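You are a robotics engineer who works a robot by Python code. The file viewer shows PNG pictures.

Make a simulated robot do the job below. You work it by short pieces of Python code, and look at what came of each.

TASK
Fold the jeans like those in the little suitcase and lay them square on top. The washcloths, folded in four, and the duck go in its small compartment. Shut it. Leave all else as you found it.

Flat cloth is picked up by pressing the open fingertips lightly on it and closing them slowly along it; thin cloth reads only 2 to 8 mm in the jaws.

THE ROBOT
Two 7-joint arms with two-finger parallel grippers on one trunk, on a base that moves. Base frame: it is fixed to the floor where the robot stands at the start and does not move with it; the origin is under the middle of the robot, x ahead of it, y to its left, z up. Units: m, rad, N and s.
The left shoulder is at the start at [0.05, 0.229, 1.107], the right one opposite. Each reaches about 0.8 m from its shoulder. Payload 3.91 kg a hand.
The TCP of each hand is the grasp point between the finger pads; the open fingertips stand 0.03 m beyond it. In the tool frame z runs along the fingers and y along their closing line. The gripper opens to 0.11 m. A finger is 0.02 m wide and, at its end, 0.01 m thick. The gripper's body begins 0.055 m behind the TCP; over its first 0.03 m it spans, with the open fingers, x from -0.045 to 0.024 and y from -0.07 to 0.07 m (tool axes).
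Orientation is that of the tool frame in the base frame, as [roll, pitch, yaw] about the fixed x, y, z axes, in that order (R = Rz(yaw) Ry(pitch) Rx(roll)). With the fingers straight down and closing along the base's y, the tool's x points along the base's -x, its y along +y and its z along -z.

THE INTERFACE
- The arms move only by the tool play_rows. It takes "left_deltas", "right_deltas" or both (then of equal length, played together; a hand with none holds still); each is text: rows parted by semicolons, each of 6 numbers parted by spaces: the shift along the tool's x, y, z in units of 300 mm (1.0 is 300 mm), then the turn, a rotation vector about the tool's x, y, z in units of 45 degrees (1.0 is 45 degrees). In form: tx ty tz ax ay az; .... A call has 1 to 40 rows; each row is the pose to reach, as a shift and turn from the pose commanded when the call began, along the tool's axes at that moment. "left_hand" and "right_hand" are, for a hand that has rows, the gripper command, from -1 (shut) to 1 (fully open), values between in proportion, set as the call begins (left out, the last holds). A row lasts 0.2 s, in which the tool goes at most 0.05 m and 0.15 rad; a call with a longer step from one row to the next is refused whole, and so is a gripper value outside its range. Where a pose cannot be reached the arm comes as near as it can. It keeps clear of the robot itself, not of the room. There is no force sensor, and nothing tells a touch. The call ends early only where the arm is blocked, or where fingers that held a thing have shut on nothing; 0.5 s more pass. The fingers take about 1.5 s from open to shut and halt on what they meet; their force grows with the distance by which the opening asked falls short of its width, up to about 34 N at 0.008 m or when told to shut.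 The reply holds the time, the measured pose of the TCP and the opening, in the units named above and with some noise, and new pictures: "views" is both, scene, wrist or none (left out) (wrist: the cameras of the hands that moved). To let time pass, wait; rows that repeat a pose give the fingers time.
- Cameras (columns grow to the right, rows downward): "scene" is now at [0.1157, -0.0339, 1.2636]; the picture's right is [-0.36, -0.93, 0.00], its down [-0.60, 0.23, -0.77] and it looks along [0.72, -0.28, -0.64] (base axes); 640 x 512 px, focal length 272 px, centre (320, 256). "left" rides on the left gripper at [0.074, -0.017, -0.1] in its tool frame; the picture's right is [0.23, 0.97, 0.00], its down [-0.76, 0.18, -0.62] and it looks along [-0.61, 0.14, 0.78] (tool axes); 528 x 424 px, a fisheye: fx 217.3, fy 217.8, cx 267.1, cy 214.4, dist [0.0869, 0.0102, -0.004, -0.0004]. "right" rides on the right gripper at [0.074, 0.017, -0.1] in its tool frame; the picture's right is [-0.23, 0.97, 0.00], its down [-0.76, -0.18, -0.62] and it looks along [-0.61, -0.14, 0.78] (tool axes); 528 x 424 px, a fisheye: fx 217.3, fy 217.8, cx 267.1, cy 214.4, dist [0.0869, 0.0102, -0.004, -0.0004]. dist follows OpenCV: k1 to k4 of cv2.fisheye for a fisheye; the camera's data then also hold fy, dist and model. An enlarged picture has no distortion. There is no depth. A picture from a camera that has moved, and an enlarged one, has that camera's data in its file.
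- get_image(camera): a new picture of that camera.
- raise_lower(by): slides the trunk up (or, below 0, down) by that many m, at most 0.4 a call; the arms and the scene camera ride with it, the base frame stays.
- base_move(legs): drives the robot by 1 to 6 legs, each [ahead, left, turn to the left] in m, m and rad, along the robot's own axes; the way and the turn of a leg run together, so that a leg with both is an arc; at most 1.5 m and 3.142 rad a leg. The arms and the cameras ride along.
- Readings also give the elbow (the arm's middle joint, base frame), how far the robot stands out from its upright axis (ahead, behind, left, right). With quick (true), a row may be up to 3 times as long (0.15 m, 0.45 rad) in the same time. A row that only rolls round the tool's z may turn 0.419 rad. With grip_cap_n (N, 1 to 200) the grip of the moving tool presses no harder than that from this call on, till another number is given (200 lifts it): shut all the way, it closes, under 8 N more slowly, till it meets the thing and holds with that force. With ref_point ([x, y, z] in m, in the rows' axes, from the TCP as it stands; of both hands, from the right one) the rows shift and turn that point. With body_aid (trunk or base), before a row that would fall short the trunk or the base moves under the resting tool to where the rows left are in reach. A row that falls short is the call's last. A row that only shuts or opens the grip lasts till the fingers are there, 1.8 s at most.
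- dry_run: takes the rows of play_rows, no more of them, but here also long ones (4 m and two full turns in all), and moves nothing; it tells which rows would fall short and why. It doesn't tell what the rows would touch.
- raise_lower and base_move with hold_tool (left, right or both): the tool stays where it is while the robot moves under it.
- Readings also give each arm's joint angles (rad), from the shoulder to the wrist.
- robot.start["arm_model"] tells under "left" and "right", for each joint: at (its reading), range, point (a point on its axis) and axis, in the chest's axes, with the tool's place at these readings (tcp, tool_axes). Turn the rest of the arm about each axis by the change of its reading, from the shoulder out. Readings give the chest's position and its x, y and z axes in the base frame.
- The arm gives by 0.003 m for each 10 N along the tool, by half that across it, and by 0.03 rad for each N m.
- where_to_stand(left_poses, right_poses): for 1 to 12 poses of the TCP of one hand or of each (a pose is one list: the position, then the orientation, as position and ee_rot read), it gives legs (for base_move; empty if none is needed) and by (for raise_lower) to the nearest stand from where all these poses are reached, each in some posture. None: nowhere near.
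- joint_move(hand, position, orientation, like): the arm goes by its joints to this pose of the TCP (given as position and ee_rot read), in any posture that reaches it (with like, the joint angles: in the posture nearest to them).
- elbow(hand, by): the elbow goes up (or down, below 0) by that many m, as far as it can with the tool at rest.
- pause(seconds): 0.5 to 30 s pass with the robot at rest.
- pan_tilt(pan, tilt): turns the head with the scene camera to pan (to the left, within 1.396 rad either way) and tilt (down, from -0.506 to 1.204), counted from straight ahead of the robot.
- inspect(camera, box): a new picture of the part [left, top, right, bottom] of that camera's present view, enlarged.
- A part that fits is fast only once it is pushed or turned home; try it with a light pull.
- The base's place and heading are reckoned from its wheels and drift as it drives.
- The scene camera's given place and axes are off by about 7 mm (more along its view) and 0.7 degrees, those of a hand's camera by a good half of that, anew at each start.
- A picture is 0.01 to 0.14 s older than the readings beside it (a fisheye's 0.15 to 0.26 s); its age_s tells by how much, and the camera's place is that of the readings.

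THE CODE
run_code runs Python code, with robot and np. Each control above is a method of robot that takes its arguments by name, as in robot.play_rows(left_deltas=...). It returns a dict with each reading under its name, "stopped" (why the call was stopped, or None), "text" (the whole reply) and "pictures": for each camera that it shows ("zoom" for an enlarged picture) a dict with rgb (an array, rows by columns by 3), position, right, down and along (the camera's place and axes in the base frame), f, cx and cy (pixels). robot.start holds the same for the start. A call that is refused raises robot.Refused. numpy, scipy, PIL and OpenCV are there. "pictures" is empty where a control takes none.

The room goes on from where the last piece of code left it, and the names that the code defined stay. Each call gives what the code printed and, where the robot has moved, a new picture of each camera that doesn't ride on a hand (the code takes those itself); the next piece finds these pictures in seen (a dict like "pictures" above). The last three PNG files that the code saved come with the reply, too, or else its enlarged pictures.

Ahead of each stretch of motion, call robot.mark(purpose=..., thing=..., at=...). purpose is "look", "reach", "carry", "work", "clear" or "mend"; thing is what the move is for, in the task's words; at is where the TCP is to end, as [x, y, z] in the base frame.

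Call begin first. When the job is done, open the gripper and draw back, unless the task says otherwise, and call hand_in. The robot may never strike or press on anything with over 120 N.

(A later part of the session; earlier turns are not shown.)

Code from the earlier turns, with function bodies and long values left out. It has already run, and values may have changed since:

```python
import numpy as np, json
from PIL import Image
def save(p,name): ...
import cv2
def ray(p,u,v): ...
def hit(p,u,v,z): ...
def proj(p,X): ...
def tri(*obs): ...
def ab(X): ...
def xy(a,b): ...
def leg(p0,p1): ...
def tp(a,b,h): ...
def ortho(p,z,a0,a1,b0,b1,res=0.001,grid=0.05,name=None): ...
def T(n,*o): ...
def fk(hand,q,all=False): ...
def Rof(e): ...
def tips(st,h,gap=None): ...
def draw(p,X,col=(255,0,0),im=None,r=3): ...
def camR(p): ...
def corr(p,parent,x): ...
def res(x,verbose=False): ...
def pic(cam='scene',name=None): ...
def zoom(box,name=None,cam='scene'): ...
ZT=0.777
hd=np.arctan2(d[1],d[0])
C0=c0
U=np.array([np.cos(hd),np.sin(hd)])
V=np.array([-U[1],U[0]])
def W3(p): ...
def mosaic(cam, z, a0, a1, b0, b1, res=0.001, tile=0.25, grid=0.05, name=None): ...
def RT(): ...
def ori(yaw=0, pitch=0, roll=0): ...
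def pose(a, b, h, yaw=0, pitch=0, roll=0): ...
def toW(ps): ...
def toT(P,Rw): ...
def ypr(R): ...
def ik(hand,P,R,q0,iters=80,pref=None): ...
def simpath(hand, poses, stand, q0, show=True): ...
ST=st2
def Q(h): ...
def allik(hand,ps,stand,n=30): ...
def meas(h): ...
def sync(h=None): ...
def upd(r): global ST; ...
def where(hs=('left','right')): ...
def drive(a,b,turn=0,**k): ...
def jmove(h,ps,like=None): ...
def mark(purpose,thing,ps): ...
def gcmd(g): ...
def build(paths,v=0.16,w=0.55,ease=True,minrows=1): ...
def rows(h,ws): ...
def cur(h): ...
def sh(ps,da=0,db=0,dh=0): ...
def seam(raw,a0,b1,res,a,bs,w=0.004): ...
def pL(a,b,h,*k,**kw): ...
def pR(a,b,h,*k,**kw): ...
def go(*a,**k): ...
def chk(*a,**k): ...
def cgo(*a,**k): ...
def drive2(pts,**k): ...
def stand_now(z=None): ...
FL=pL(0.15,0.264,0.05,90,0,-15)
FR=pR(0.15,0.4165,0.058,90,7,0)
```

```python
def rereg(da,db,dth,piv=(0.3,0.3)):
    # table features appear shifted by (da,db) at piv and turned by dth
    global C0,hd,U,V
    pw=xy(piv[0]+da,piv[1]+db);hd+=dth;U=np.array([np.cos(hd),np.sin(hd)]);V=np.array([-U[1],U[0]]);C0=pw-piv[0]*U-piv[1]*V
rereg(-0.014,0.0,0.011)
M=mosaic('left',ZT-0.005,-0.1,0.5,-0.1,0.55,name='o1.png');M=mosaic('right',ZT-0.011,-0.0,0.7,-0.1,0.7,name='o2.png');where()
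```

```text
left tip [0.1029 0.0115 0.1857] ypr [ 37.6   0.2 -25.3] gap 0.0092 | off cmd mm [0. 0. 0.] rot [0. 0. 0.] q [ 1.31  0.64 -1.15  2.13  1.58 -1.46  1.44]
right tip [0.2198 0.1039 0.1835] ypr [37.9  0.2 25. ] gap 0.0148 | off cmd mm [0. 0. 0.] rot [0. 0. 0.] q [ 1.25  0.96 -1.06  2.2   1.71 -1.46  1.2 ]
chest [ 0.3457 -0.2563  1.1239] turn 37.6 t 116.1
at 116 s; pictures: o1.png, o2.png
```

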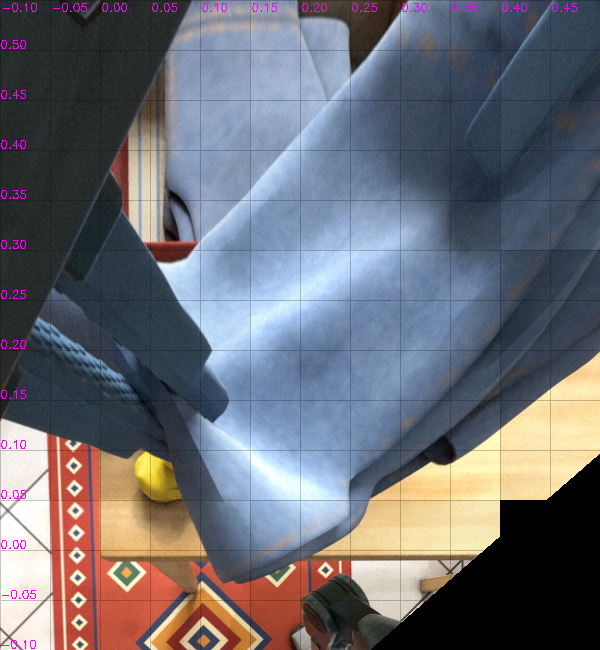

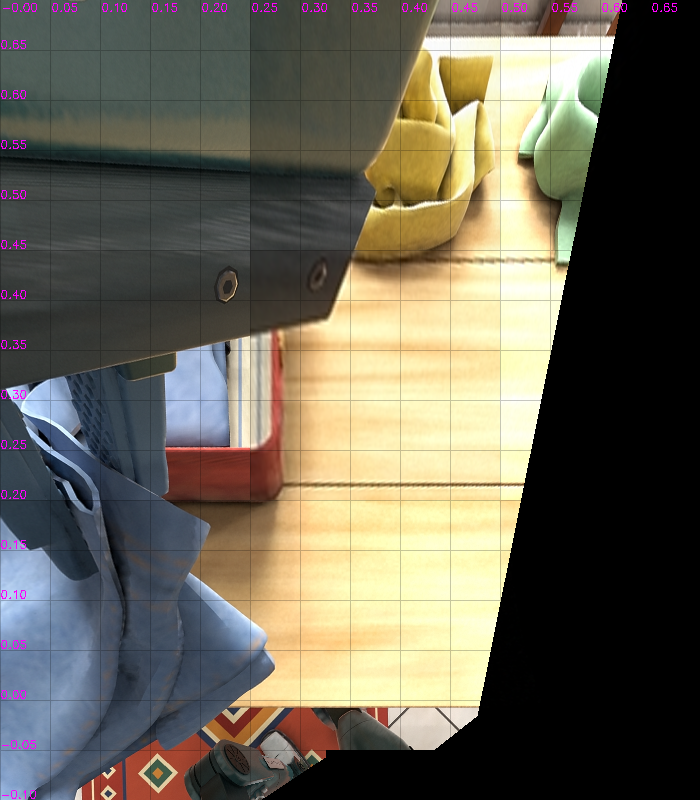

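```python
def pair(c,h,yaw,rl,rr,pr=0,d=0.151):
    u=np.array([np.cos(np.radians(yaw)),np.sin(np.radians(yaw))]);c=np.array(c)
    return pL(*(c-u*d/2),h,yaw,0,rl),pR(*(c+u*d/2),h+0.006,yaw,pr,rr)
Ws=[pair((0.16,0.15),0.195,56,-23,17,2),pair((0.157,0.26),0.185,77,-19,8,5),pair((0.156,0.335),0.15,89,-16,1,7),pair((0.156,0.339),0.115,90,-16,0,8)]
r=cgo([w[0] for w in Ws],[w[1] for w in Ws],v=[0.14,0.14,0.12,0.07]);where()
pic('left','l.png');pic('right','r.png');zoom([310,100,490,260],'s.png');
```

```text
left tip [0.1556 0.2641 0.1099] ypr [ 89.8   0.  -16.3] gap 0.0088 | off cmd mm [-0.4  0.6 -0.1] rot [ 0.3 -0.  -0.2] q [ 1.42 -0.24 -1.41  0.96  1.2  -1.4   2.08]
right tip [0.1562 0.4143 0.1088] ypr [90.   7.8  0.3] gap 0.0110 | off cmd mm [ 0.2 -0.2 -1.2] rot [-0.3 -0.2 -0. ] q [ 1.43  0.46 -1.26  0.76  1.39 -1.54 -0.63]
chest [ 0.3458 -0.2561  1.1221] turn 37.6 t 119.6
at 120 s; pictures: scene, l.png, r.png, s.png
```

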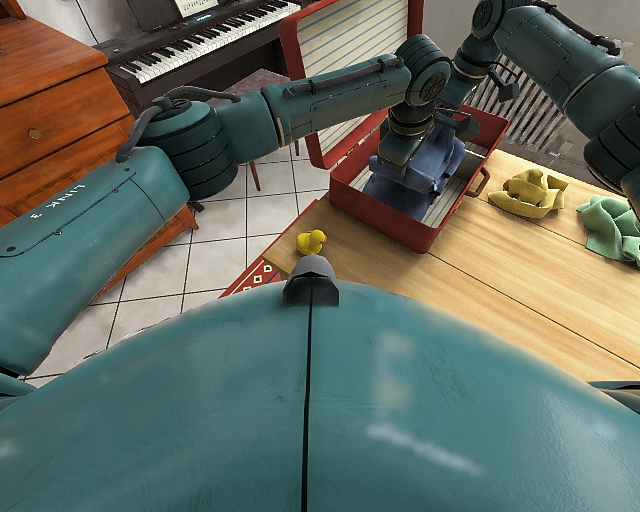

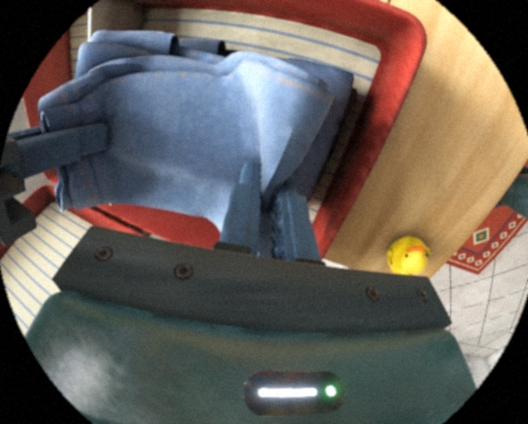

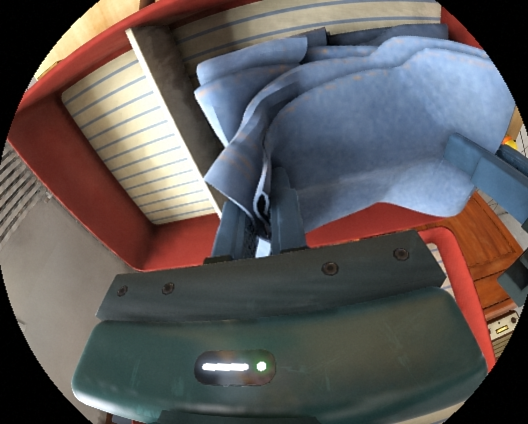

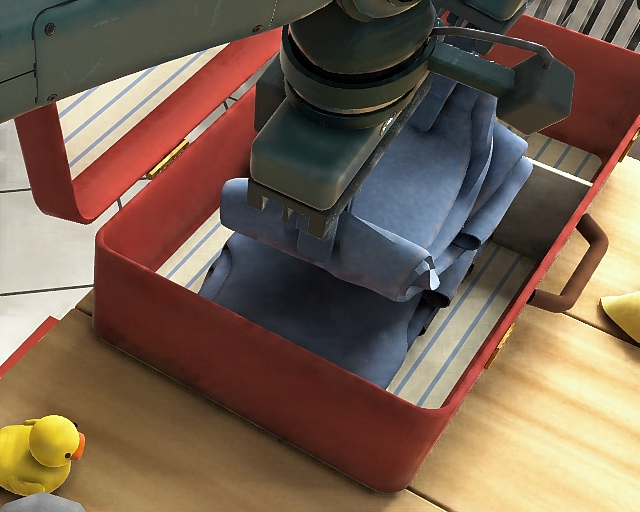

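```python
z1=zoom([150,10,400,260],None,'right');z2=zoom([160,20,420,260],None,'left');Image.fromarray(np.hstack([z1['rgb'],z2['rgb']])).save('r.png')
m1=mosaic('left',ZT+0.035,0.0,0.32,0.17,0.52,res=0.0005,tile=0.18)[0];m2=mosaic('right',ZT+0.03,0.0,0.32,0.17,0.52,res=0.0005,tile=0.18)[0];m3=mosaic('scene',ZT+0.04,0.0,0.32,0.17,0.52,res=0.0005,tile=0.18)[0]
Image.fromarray(np.hstack([m1,m2,m3])).save('o1.png')
zoom([395,110,485,210],'s.png');
```

```text
at 120 s; pictures: r.png, o1.png, s.png
```

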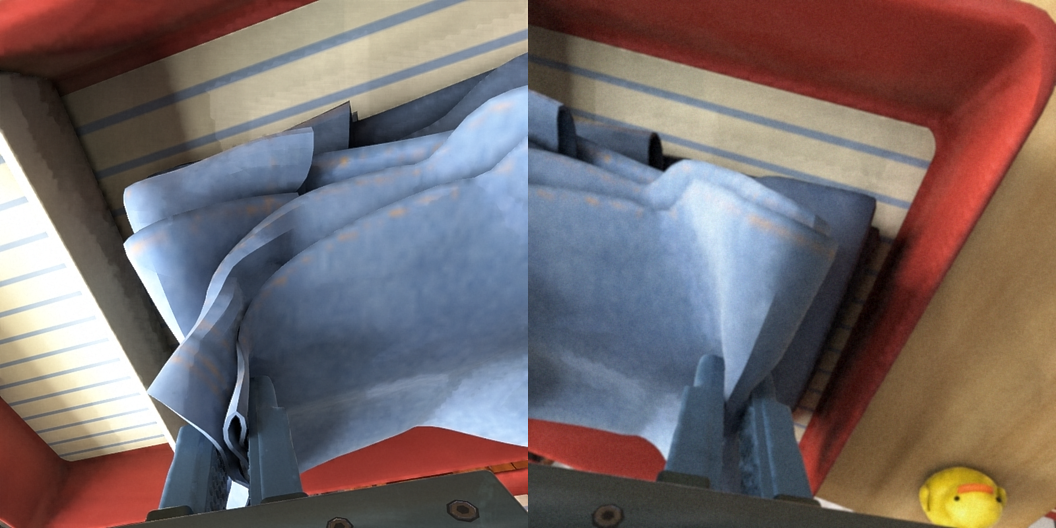

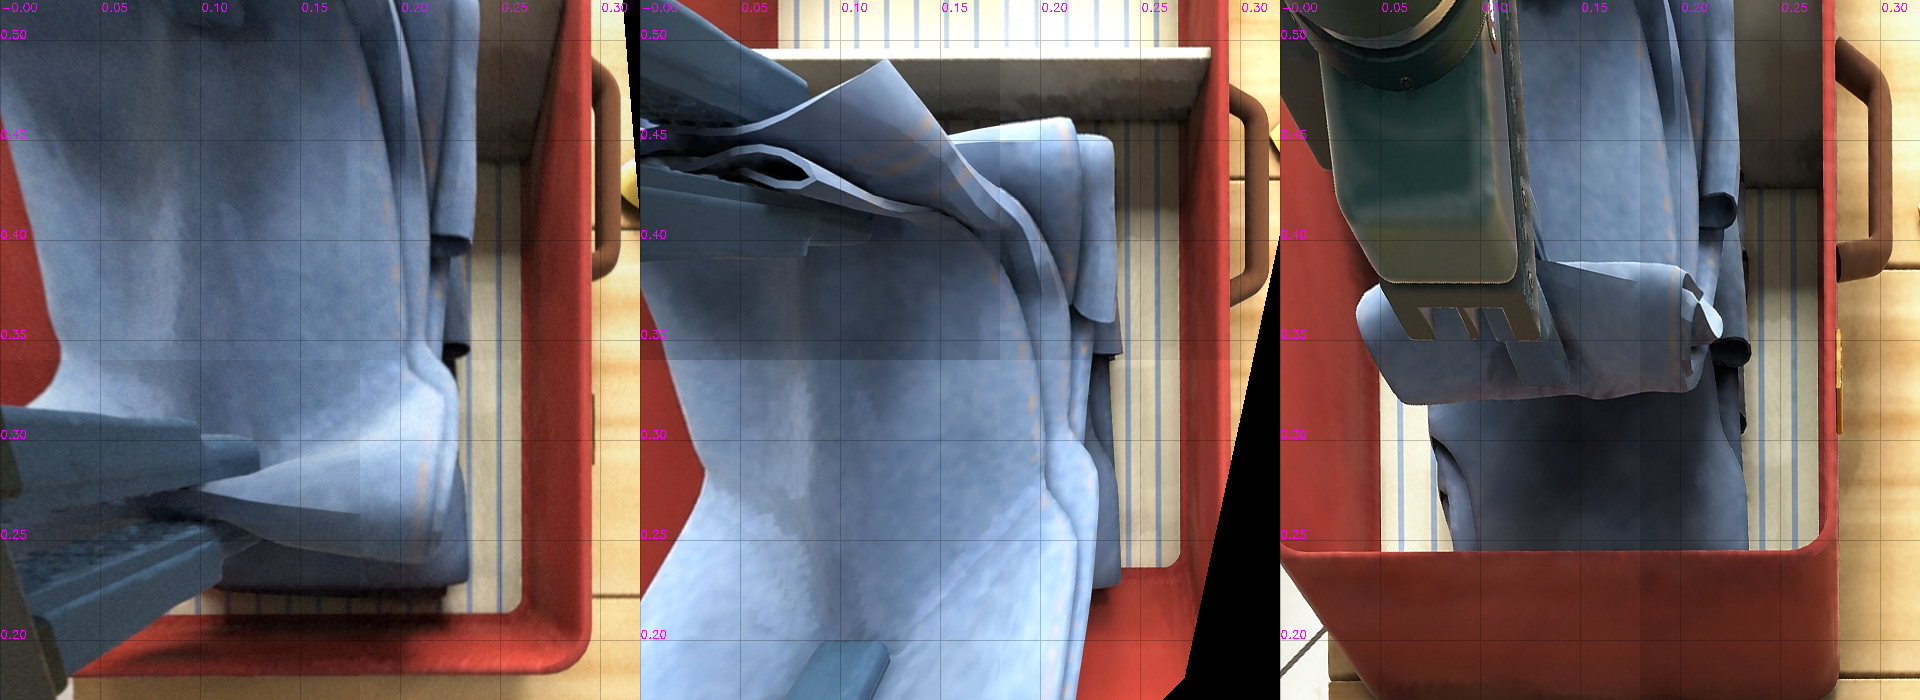

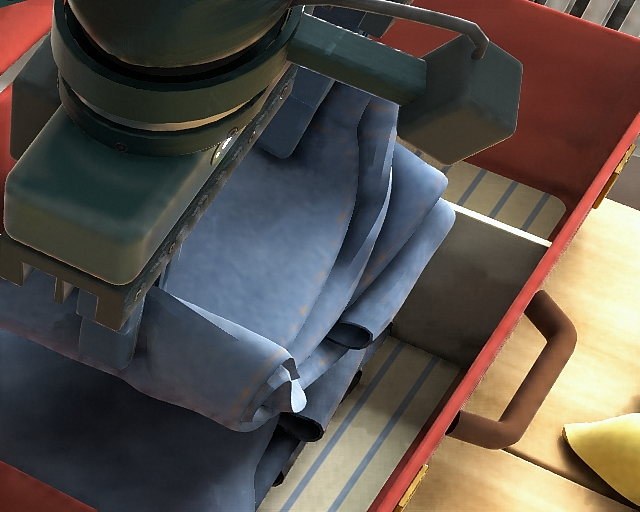

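```python
r=cgo([pL(0.157,0.2635,0.08,90,0,-13),pL(0.157,0.2625,0.056,90,0,-12)],[pR(0.157,0.4145,0.088,90,8,0),pR(0.157,0.4145,0.064,90,8,0)],v=[0.07,0.04]);where()
z1=zoom([150,10,400,260],None,'right');z2=zoom([160,20,420,260],None,'left');Image.fromarray(np.hstack([z1['rgb'],z2['rgb']])).save('r.png')
zoom([320,110,490,260],'s.png');
```

```text
left tip [0.1563 0.264  0.0611] ypr [ 90.2   0.3 -13.3] gap 0.0090 | off cmd mm [-0.7  1.5 10.1] rot [1.3 0.3 0.2] q [ 1.34 -0.3  -1.44  0.8   1.17 -1.36  2.01]
right tip [0.1575 0.4156 0.0622] ypr [90.1  8.1 -0.3] gap 0.0112 | off cmd mm [0.5 1.1 9.2] rot [0.3 0.1 0. ] q [ 1.35  0.44 -1.26  0.72  1.36 -1.44 -0.67]
chest [ 0.3465 -0.2586  1.1223] turn 37.6 t 121.4
at 121 s; pictures: scene, r.png, s.png
```

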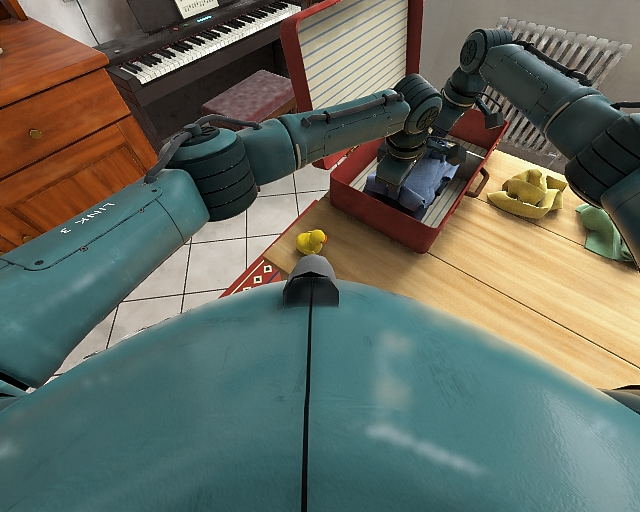

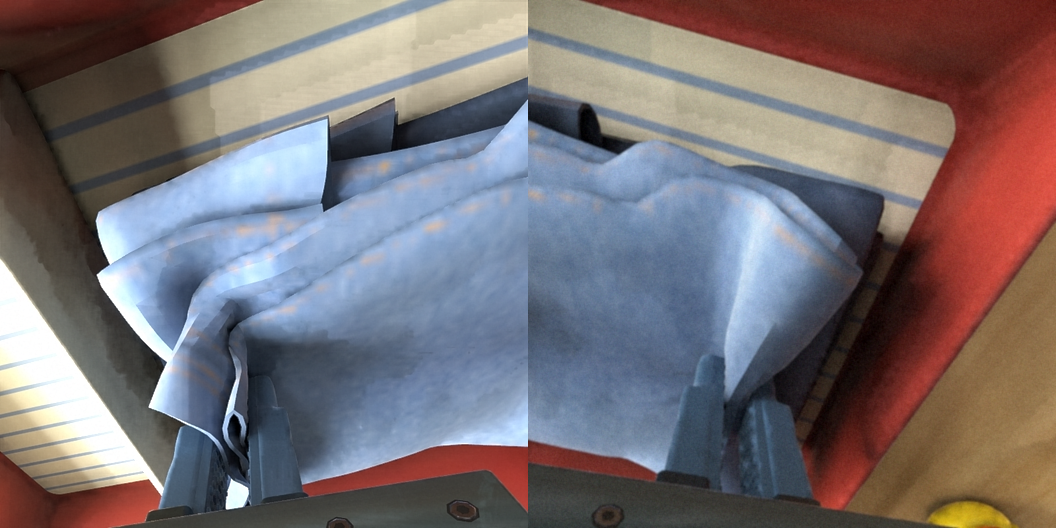

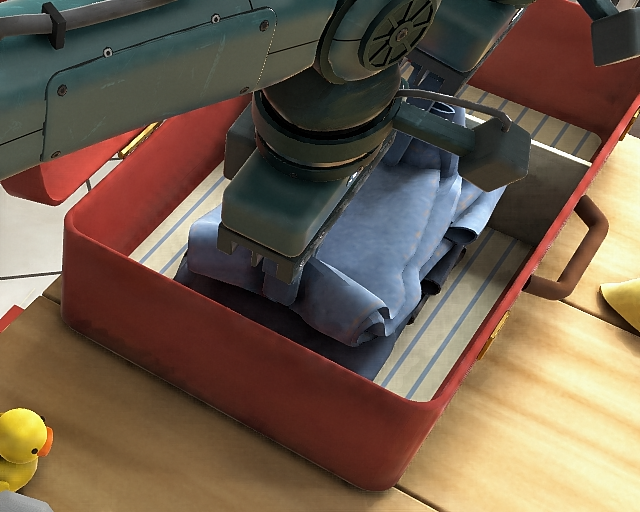

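```python
mark('clear','jeans',pR(0.25,0.40,0.2,70))
r=cgo([pL(0.157,0.2525,0.071,90,0,-11)],[pR(0.157,0.428,0.079,90,8,-2)],gl=0.03,gr=0.038,v=0.04,hold=1);where()
r=cgo([pL(0.157,0.245,0.088,90,0,-12),pL(0.157,0.225,0.115,90,0,-14),pL(0.17,0.19,0.17,80,0,-10)],[pR(0.157,0.44,0.096,90,8,-5),pR(0.16,0.455,0.125,90,10,-10),pR(0.19,0.44,0.18,80,10,-8)],v=[0.05,0.08,0.14]);where()
pic('left','l.png');pic('right','r.png');zoom([320,110,490,260],'s.png');
```

```text
left tip [0.1564 0.252  0.0656] ypr [ 90.2   0.1 -11.4] gap 0.0300 | off cmd mm [-0.6 -0.5 -0.4] rot [0.4 0.1 0.2] q [ 1.35 -0.27 -1.43  0.87  1.18 -1.41  2.05]
right tip [0.1577 0.4286 0.0676] ypr [89.8  7.9 -2.1] gap 0.0384 | off cmd mm [ 0.7  0.6 -0.4] rot [ 0.1 -0.1 -0.2] q [ 1.37  0.43 -1.26  0.69  1.34 -1.44 -0.68]
chest [ 0.3459 -0.2564  1.1221] turn 37.6 t 122.4
left tip [0.1689 0.1888 0.1645] ypr [80.1  0.1 -9.9] gap 0.0300 | off cmd mm [-1.1 -1.2 -0.5] rot [-0.1  0.1  0.1] q [ 1.48 -0.1  -1.33  1.29  1.32 -1.63  2.09]
right tip [0.1905 0.4403 0.1685] ypr [80.  10.1 -8.3] gap 0.0382 | off cmd mm [ 0.5  0.3 -0.5] rot [ 0.3  0.  -0. ] q [ 1.49  0.62 -1.26  1.01  1.3  -1.54 -0.37]
chest [ 0.3458 -0.2562  1.1225] turn 37.6 t 124.3
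at 124 s; pictures: scene, l.png, r.png, s.png
```

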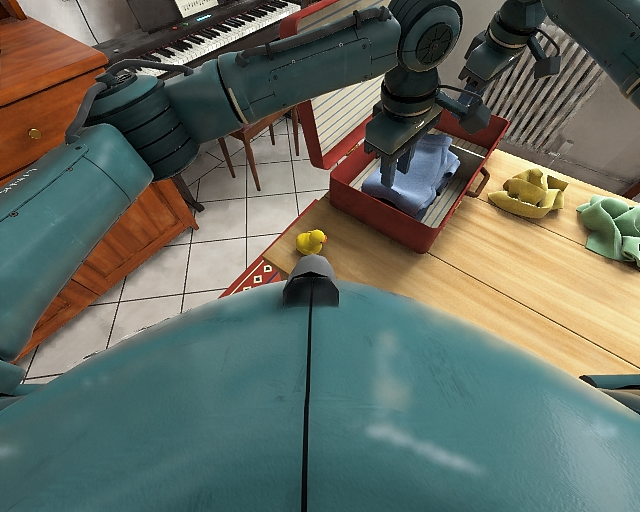

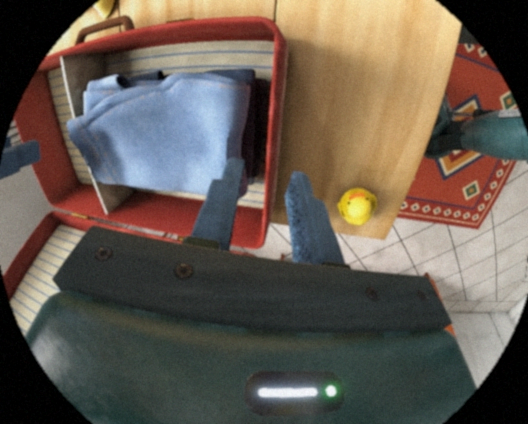

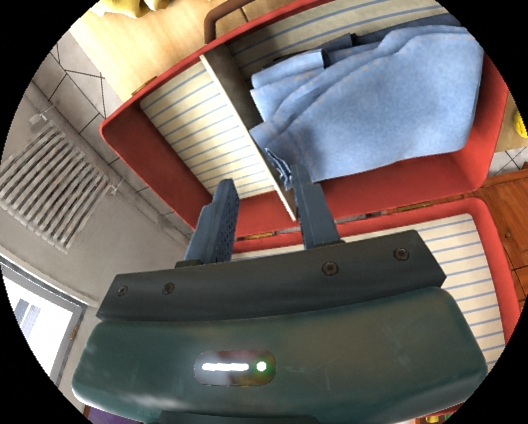

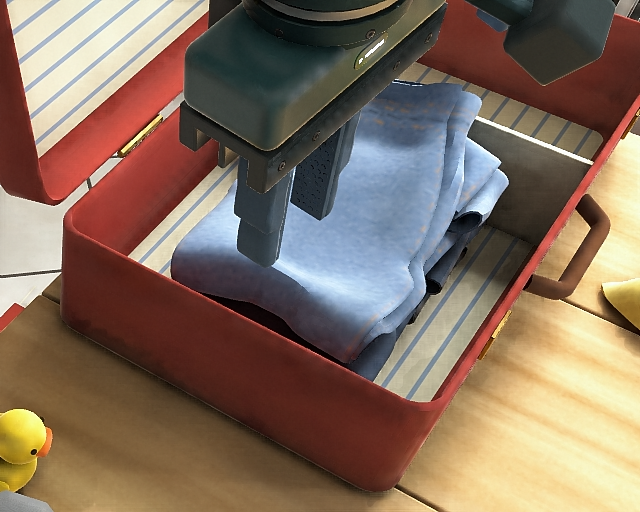

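```python
z1=zoom([200,20,400,230],None,'right');z2=zoom([50,40,290,220],None,'left');Image.fromarray(np.hstack([z1['rgb'],z2['rgb']])).save('r.png')
m1=mosaic('left',ZT+0.06,0.0,0.32,0.17,0.52,res=0.0005,tile=0.18)[0];m2=mosaic('right',ZT+0.055,0.0,0.32,0.17,0.52,res=0.0005,tile=0.18)[0];m3=mosaic('scene',ZT+0.065,0.0,0.32,0.17,0.52,res=0.0005,tile=0.18)[0]
Image.fromarray(np.hstack([m1,m2,m3])).save('o1.png')
zs=zoom([395,110,485,210],'s.png');
```

```text
at 124 s; pictures: r.png, o1.png, s.png
```

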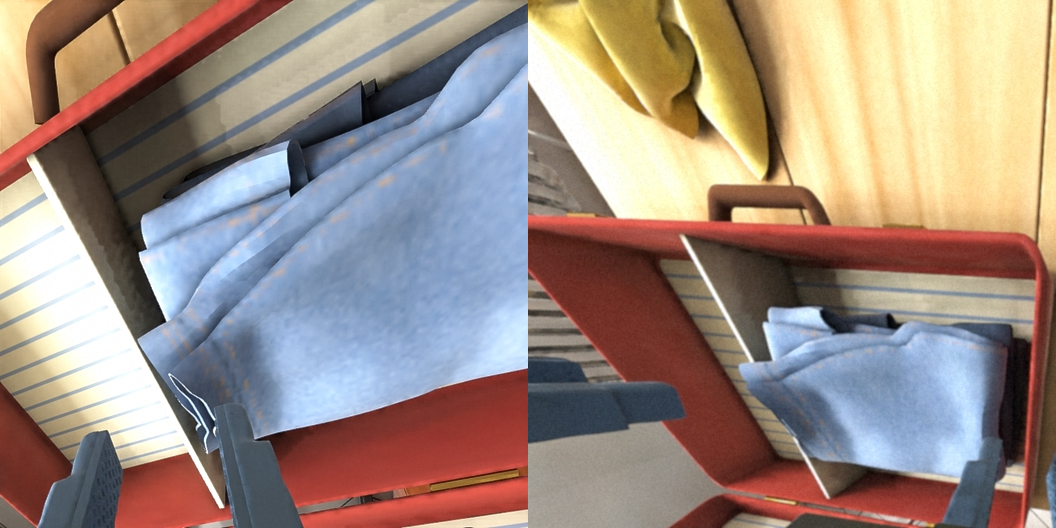

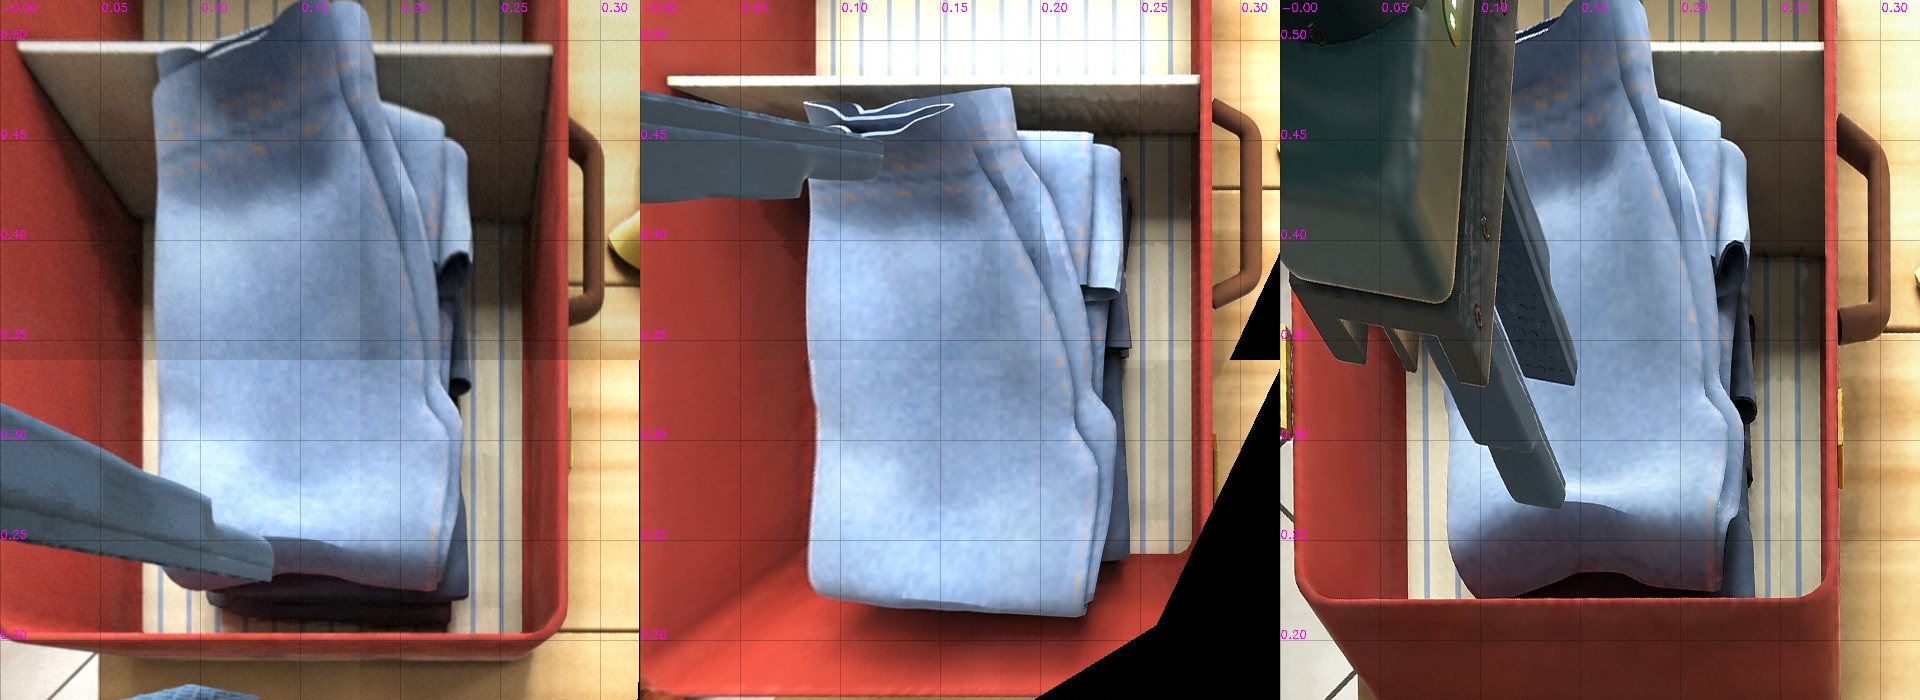

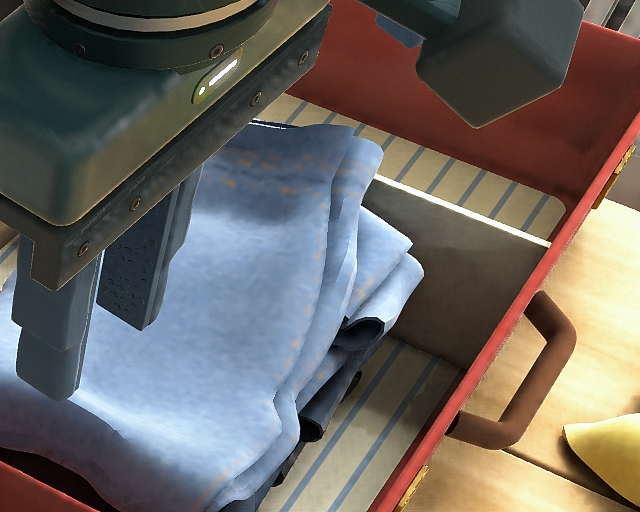

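```python
mark('work','jeans',pR(0.135,0.45,0.08,85))
r=cgo([pL(0.155,0.238,0.12,85,0,-12),pL(0.153,0.243,0.072,85,0,-12)],[pR(0.14,0.448,0.135,85,12,-10),pR(0.135,0.452,0.081,85,12,-10)],gl=0.0,gr=0.0,v=[0.12,0.06]);where()
z1=zoom([150,60,400,260],None,'right');z2=zoom([160,60,420,260],None,'left');Image.fromarray(np.hstack([z1['rgb'],z2['rgb']])).save('r.png')
```

```text
left tip [0.153  0.2421 0.066 ] ypr [ 85.1   0.2 -11.9] gap 0.0000 | off cmd mm [ 0.  -0.9 -1. ] rot [-0.1  0.2  0.1] q [ 1.34 -0.21 -1.44  0.97  1.2  -1.4   2.  ]
right tip [0.1353 0.4528 0.0698] ypr [ 84.9  12.  -10.2] gap 0.0000 | off cmd mm [ 0.3  0.8 -0.2] rot [ 0.2  0.  -0.2] q [ 1.36  0.42 -1.26  0.72  1.23 -1.29 -0.52]
chest [ 0.3457 -0.2563  1.1229] turn 37.6 t 126.2
at 126 s; pictures: scene, r.png
```

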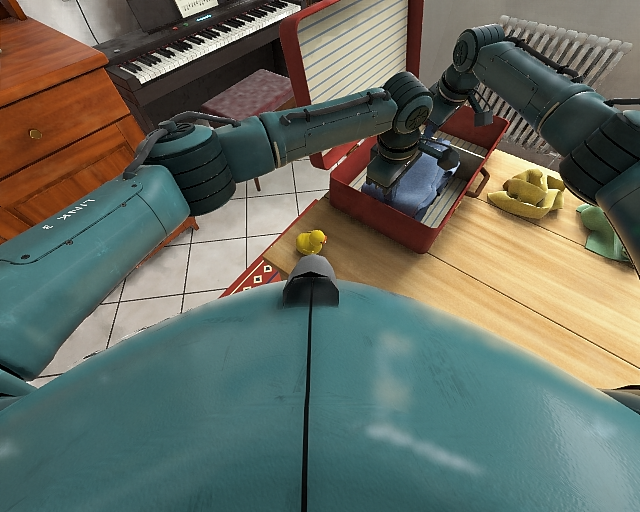

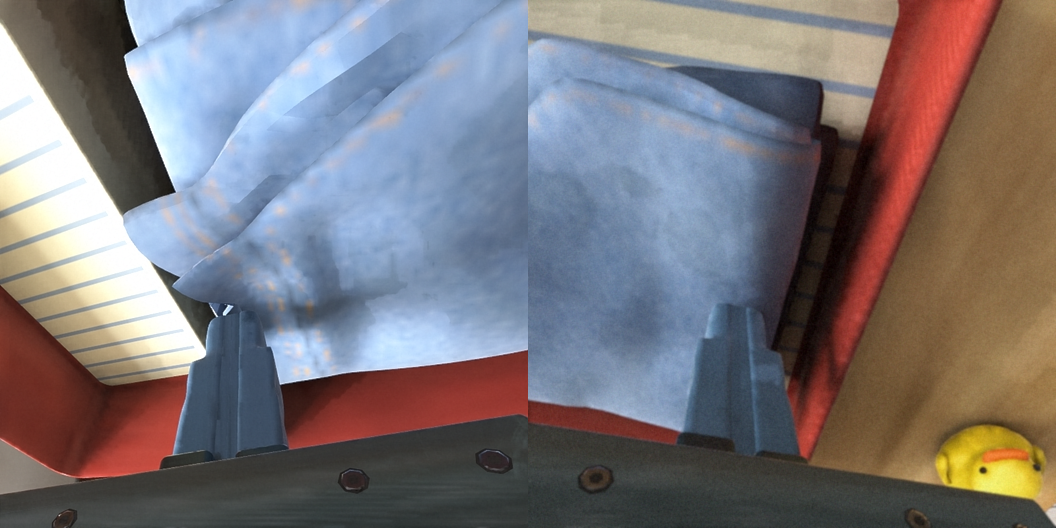

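```python
mark('clear','jeans',pR(0.21,0.23,0.24,38))
r=cgo([pL(0.152,0.235,0.13,83,0,-10),pL(0.09,0.15,0.2,60,0,-4),pL(0.0,0.04,0.23,38,0,0)],[pR(0.14,0.45,0.14,83,11,-8),pR(0.2,0.36,0.22,60,6,-3),pR(0.21,0.22,0.24,38,0,0)],gl=0.04,gr=0.04,v=[0.12,0.18,0.18]);where()
zoom([320,110,490,260],'s.png');
m1=mosaic('right',ZT+0.06,0.0,0.32,0.17,0.52,res=0.0005,tile=0.18)[0];m3=mosaic('scene',ZT+0.065,0.0,0.32,0.17,0.52,res=0.0005,tile=0.18)[0]
Image.fromarray(np.hstack([m1,m3])).save('o1.png')
mark('reach','washcloths',pR(0.6,0.45,0.0))
r=drive2([(0.45,-0.265,29),(0.45,-0.18,0)]);where()
M=mosaic('scene',ZT,-0.05,0.95,-0.05,0.7,name='o2.png');
```

```text
left tip [-0.0004  0.0389  0.225 ] ypr [37.9  0.  -0. ] gap 0.0400 | off cmd mm [-0.4 -1.1  0. ] rot [ 0.  -0.  -0.1] q [ 1.7   0.51 -1.43  1.71  1.72 -1.76  1.23]
right tip [0.2105 0.2208 0.2284] ypr [38.   0.3  0. ] gap 0.0400 | off cmd mm [ 0.5  0.8 -0.6] rot [0.2 0.2 0. ] q [ 1.67  0.74 -1.38  1.74  1.69 -1.81  1.02]
chest [ 0.3457 -0.2562  1.1225] turn 37.6 t 128.9
left tip [0.3624 0.2634 0.2248] ypr [-0.5  0.   0.1] gap 0.0400 | off cmd mm [0. 0. 0.] rot [0. 0. 0.] q [ 1.7   0.51 -1.43  1.71  1.72 -1.76  1.23]
right tip [0.6404 0.2741 0.2285] ypr [-0.3  0.1 -0.1] gap 0.0400 | off cmd mm [0. 0. 0.] rot [0. 0. 0.] q [ 1.67  0.74 -1.38  1.74  1.69 -1.81  1.02]
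chest [ 0.4494 -0.1832  1.1227] turn -0.7 t 131.8
at 132 s; pictures: scene, s.png, o1.png, o2.png
```

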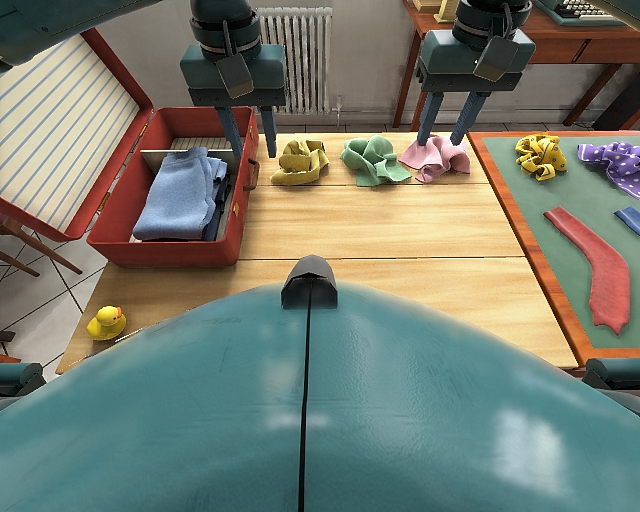

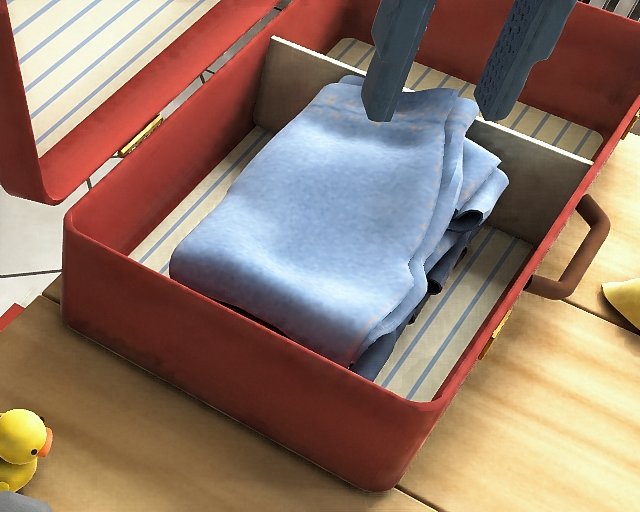

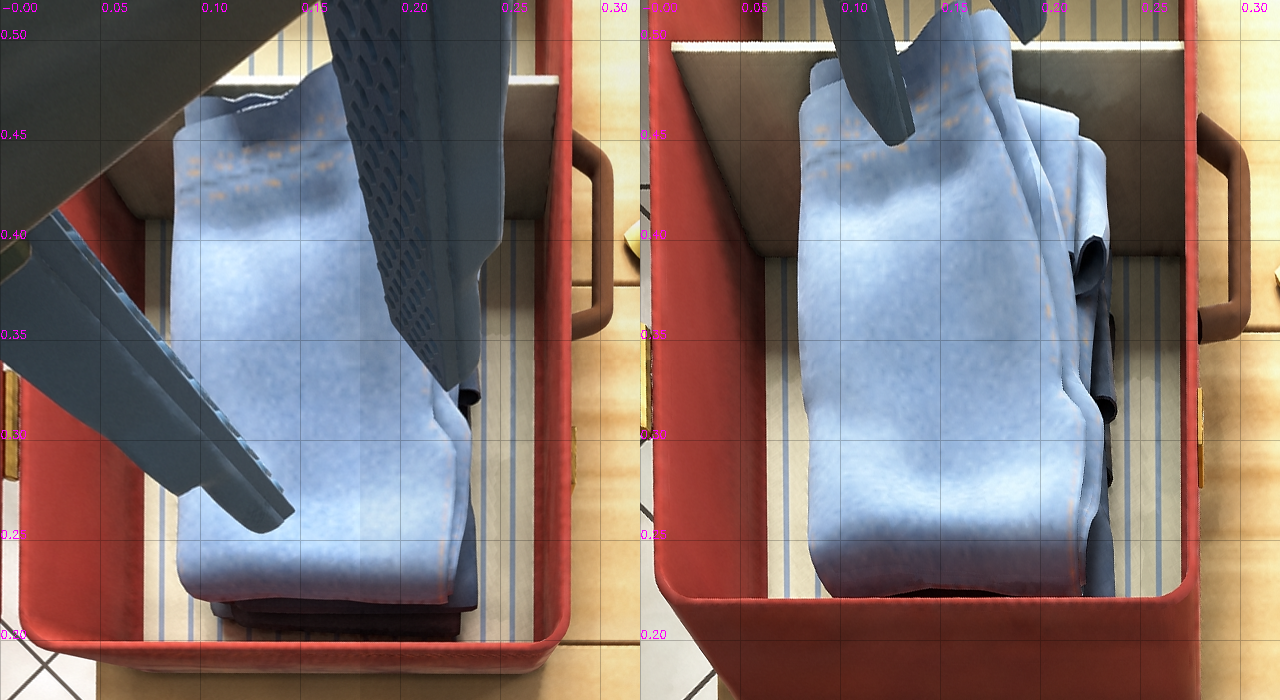

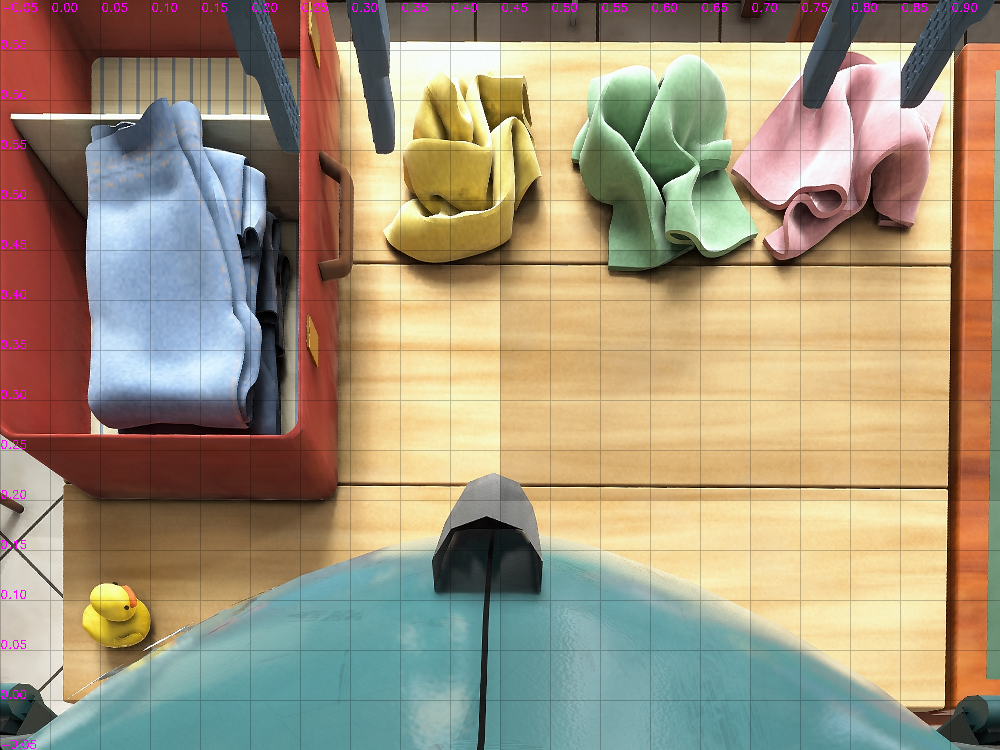

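```python
rereg(0.012,-0.001,-0.008,piv=(0.45,0.3))
def zat(cam,a,b,h,r=0.11):
    p=pic(cam);pts=[W3([a+i*r,b+j*r,ZT+h+k*0.03]) for i in(-1,1) for j in(-1,1) for k in (-0.5,1)];uv=proj(p,pts);lo=np.nanmin(uv,0);hi=np.nanmax(uv,0)
    return zoom([lo[0],lo[1],hi[0],hi[1]],None,cam)
def fit(im,H=512): 
    im=np.array(im).astype('uint8');return cv2.resize(im,(int(im.shape[1]*H/im.shape[0]),H)) if im.shape[0]!=H else im
def sheet(rows_,name):
    rs=[np.hstack([fit(p['rgb'] if isinstance(p,dict) else p) for p in r_]) for r_ in rows_];w=max(r_.shape[1] for r_ in rs)
    Image.fromarray(np.vstack([np.pad(r_,((0,0),(0,w-r_.shape[1]),(0,0))) for r_ in rs])).save(name)
for n,a in (('y',0.40),('g',0.595),('p',0.77)):
    sheet([[zat('scene',a,0.53,0.0,0.1),zat('left',a,0.53,0.0,0.1)['rgb'][::-1,::-1],zat('right',a,0.53,0.0,0.1)['rgb'][::-1,::-1]]],n+'.png')
```

```text
at 132 s; pictures: y.png, g.png, p.png
```

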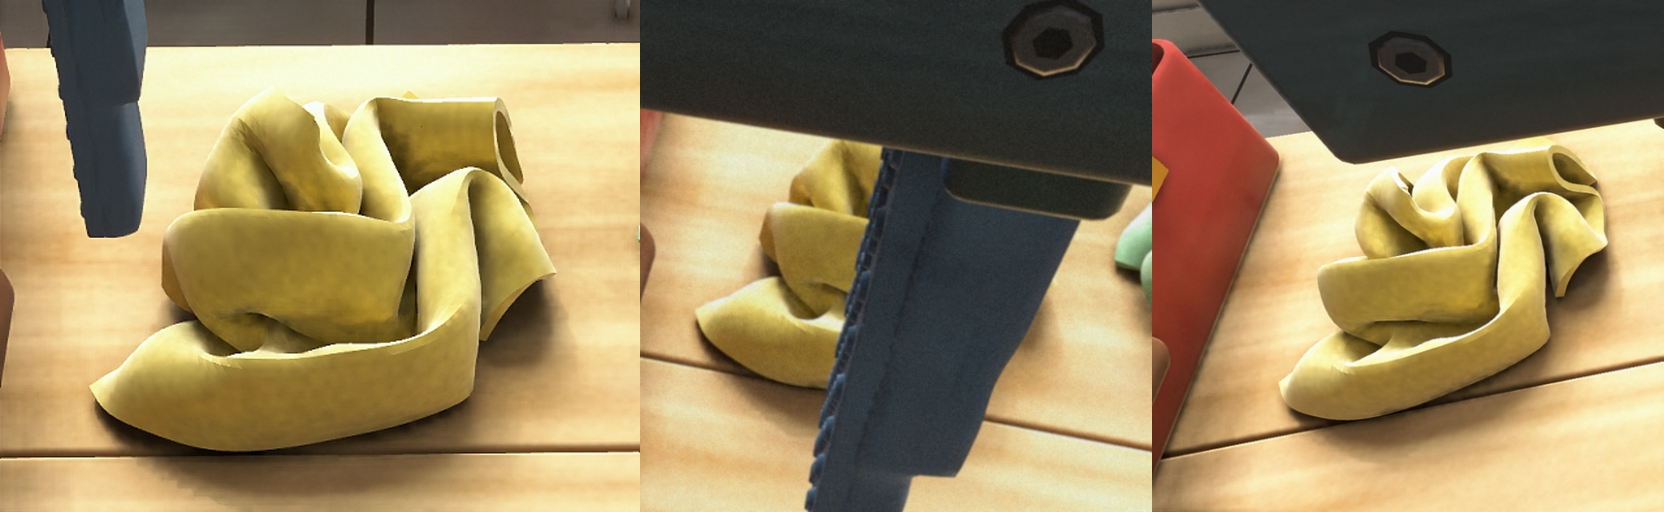

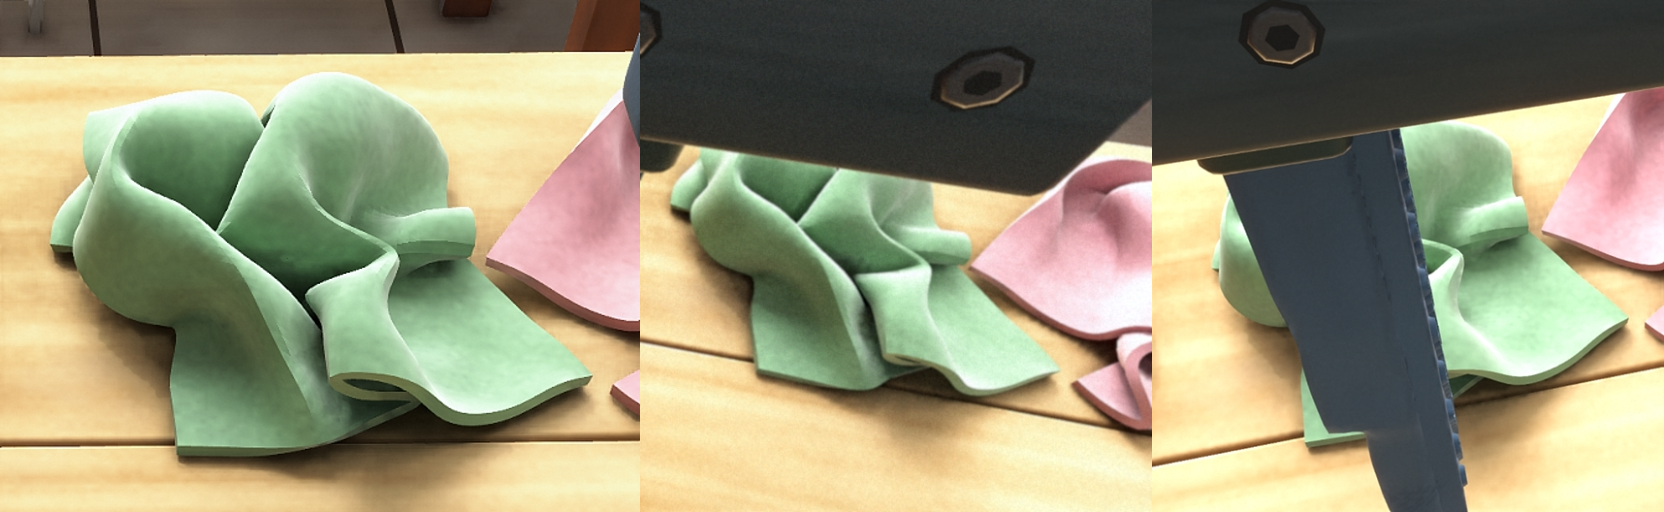

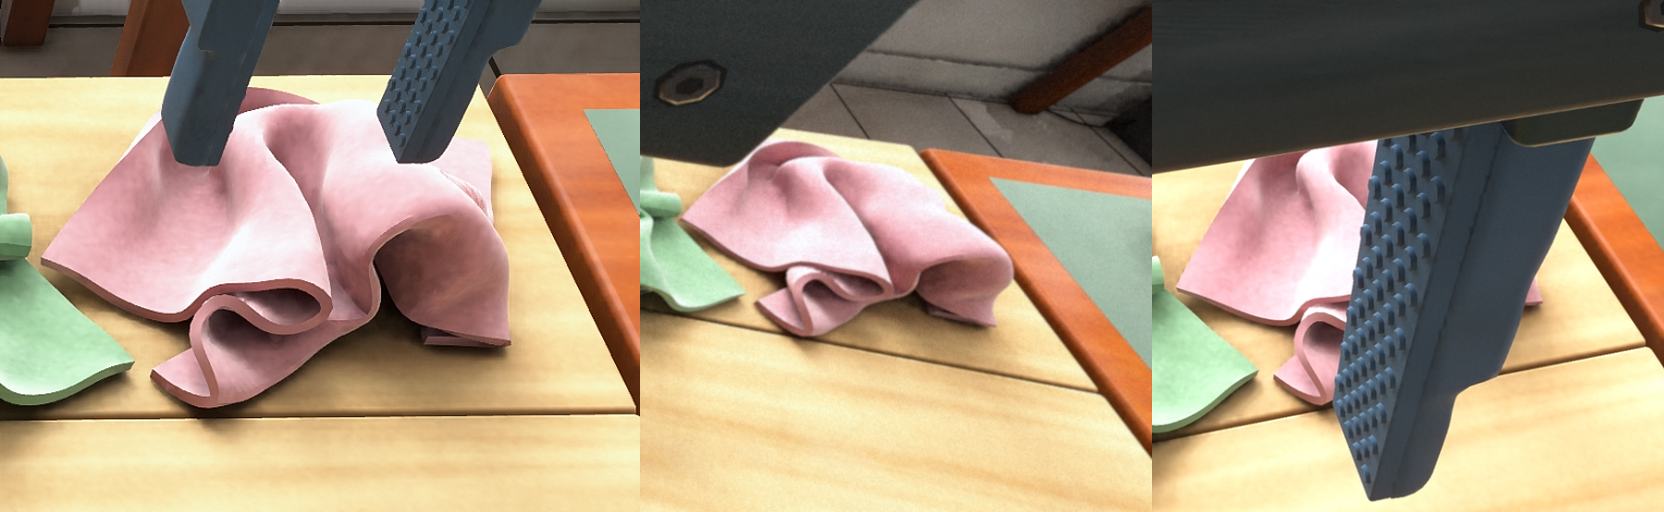

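```python
def jp(hand,c,d,h,lean=0,scoop=0,flip=False):
    # pinch centre c; d: direction (deg) from the outer finger to the inner one; lean: wrist toward the camera side; scoop>0: outer finger lower
    # default: left camera on the left of d, right camera on the right of d
    f=pL if hand=='left' else pR
    camleft=(hand=='left')!=flip
    return f(c[0],c[1],h,d-180,lean,scoop) if camleft else f(c[0],c[1],h,d,lean,-scoop)
for hand,ps in (('left',jp('left',(0.56,0.443),90,0,12,7)),('right',jp('right',(0.672,0.467),118,0,10,7))):
    print(hand,'finger axis',ps[1][:,2].round(2),'cam side',ps[1][:,0].round(2))
for stand in [(0.60,-0.16,1.10),(0.60,-0.145,1.10)]:
    simpath('left',[pL(0.52,0.35,0.15,-45),jp('left',(0.56,0.443),90,0.06,12,7),jp('left',(0.56,0.443),90,0,12,7),jp('left',(0.48,0.40),90,0.27,12,0),jp('left',(0.48,0.17),90,0.04,12,15),jp('left',(0.48,0.38),90,0.02,12,-15)],stand,Q('left'))
    simpath('right',[pR(0.75,0.35,0.15,55),jp('right',(0.672,0.467),118,0.06,10,7),jp('right',(0.672,0.467),118,0,10,7),jp('right',(0.72,0.40),90,0.27,12,0),jp('right',(0.72,0.17),90,0.04,12,15),jp('right',(0.72,0.38),90,0.02,12,-15)],stand,Q('right'))
```

```text
left finger axis [ 0.21  0.12 -0.97] cam side [-0.98 -0.   -0.21]
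right finger axis [-0.21  0.03 -0.98] cam side [ 0.87  0.46 -0.17]
l [0.52  0.35  0.145] [-45.   0.   0.] err 0.0001 [ 1.61  0.39 -1.49  1.44  1.59 -1.67  0.26] elb [0.27 0.18 0.33]
l [0.56  0.443 0.055] [-90.  12.   7.] err 0.0000 [ 1.43  0.25 -1.49  1.05  1.49 -1.3  -0.77] elb [0.31 0.19 0.28]
l [ 0.56   0.443 -0.005] [-90.  12.   7.] err 0.0000 [ 1.33  0.22 -1.52  0.98  1.45 -1.21 -0.81] elb [0.32 0.19 0.25]
l [0.48  0.4   0.265] [-90.  12.   0.] err 0.0000 [ 1.75  0.42 -1.35  1.12  1.76 -1.77 -0.8 ] elb [0.26 0.18 0.38]
l [0.48  0.17  0.035] [-90.  12.  15.] err 0.0000 [ 1.29  0.92 -1.63  2.45  0.97 -1.31  0.04] elb [0.14 0.09 0.26]
l [0.48  0.38  0.015] [-90.  12. -15.] err 0.0000 [ 1.39  0.35 -1.57  0.96  1.78 -1.53 -1.02] elb [0.28 0.18 0.27]
r [0.75  0.35  0.139] [55.  0.  0.] err 0.0000 [ 1.57  0.58 -1.46  1.53  1.57 -1.68 -0.01] elb [0.98 0.16 0.33]
r [0.672 0.467 0.049] [118.  10.  -7.] err 0.0000 [ 1.42  0.16 -1.44  0.72  1.56 -1.4  -1.51] elb [0.86 0.2  0.28]
r [ 0.672  0.467 -0.011] [118.  10.  -7.] err 0.0000 [ 1.33  0.11 -1.45  0.61  1.54 -1.3  -1.58] elb [0.84 0.19 0.25]
r [0.72  0.4   0.259] [90. 12.  0.] err 0.0000 [ 1.73  0.43 -1.32  1.14  1.73 -1.77 -0.8 ] elb [0.94 0.18 0.37]
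r [0.72  0.17  0.029] [ 90.  12. -15.] err 0.0000 [ 1.24  0.92 -1.61  2.44  0.95 -1.32  0.03] elb [1.06 0.08 0.26]
r [0.72  0.38  0.009] [90. 12. 15.] err 0.0000 [ 1.37  0.35 -1.54  0.95  1.76 -1.53 -1.02] elb [0.92 0.18 0.26]
l [0.52  0.35  0.145] [-45.   0.   0.] err 0.0000 [ 1.6   0.42 -1.49  1.51  1.6  -1.67  0.31] elb [0.26 0.2  0.33]
l [0.56  0.443 0.055] [-90.  12.   7.] err 0.0000 [ 1.42  0.29 -1.5   1.15  1.48 -1.3  -0.71] elb [0.3  0.2  0.28]
l [ 0.56   0.443 -0.005] [-90.  12.   7.] err 0.0000 [ 1.33  0.26 -1.53  1.08  1.43 -1.21 -0.74] elb [0.31 0.2  0.25]
l [0.48  0.4   0.265] [-90.  12.   0.] err 0.0000 [ 1.75  0.46 -1.35  1.22  1.77 -1.76 -0.75] elb [0.25 0.19 0.38]
l [0.48  0.17  0.035] [-90.  12.  15.] err 0.0094 [ 1.24  0.92 -1.61  2.47  0.94 -1.35  0.07] elb [0.14 0.1  0.26]
l [0.48  0.38  0.015] [-90.  12. -15.] err 0.0001 [ 1.37  0.41 -1.54  1.07  1.75 -1.52 -0.96] elb [0.27 0.19 0.26]
r [0.75  0.35  0.139] [55.  0.  0.] err 0.0001 [ 1.56  0.61 -1.45  1.6   1.57 -1.69  0.04] elb [0.99 0.17 0.32]
r [0.672 0.467 0.049] [118.  10.  -7.] err 0.0001 [ 1.41  0.23 -1.44  0.87  1.55 -1.39 -1.43] elb [0.88 0.21 0.28]
r [ 0.672  0.467 -0.011] [118.  10.  -7.] err 0.0000 [ 1.32  0.19 -1.46  0.78  1.52 -1.3  -1.49] elb [0.87 0.2  0.25]
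r [0.72  0.4   0.259] [90. 12.  0.] err 0.0000 [ 1.72  0.47 -1.32  1.23  1.75 -1.77 -0.74] elb [0.95 0.19 0.37]
r [0.72  0.17  0.029] [ 90.  12. -15.] err 0.0060 [ 1.2   0.92 -1.59  2.47  0.91 -1.35  0.06] elb [1.06 0.09 0.25]
r [0.72  0.38  0.009] [90. 12. 15.] err 0.0001 [ 1.35  0.4  -1.52  1.06  1.73 -1.53 -0.96] elb [0.93 0.19 0.26]
at 132 s; pictures: none, as the robot has not moved
```

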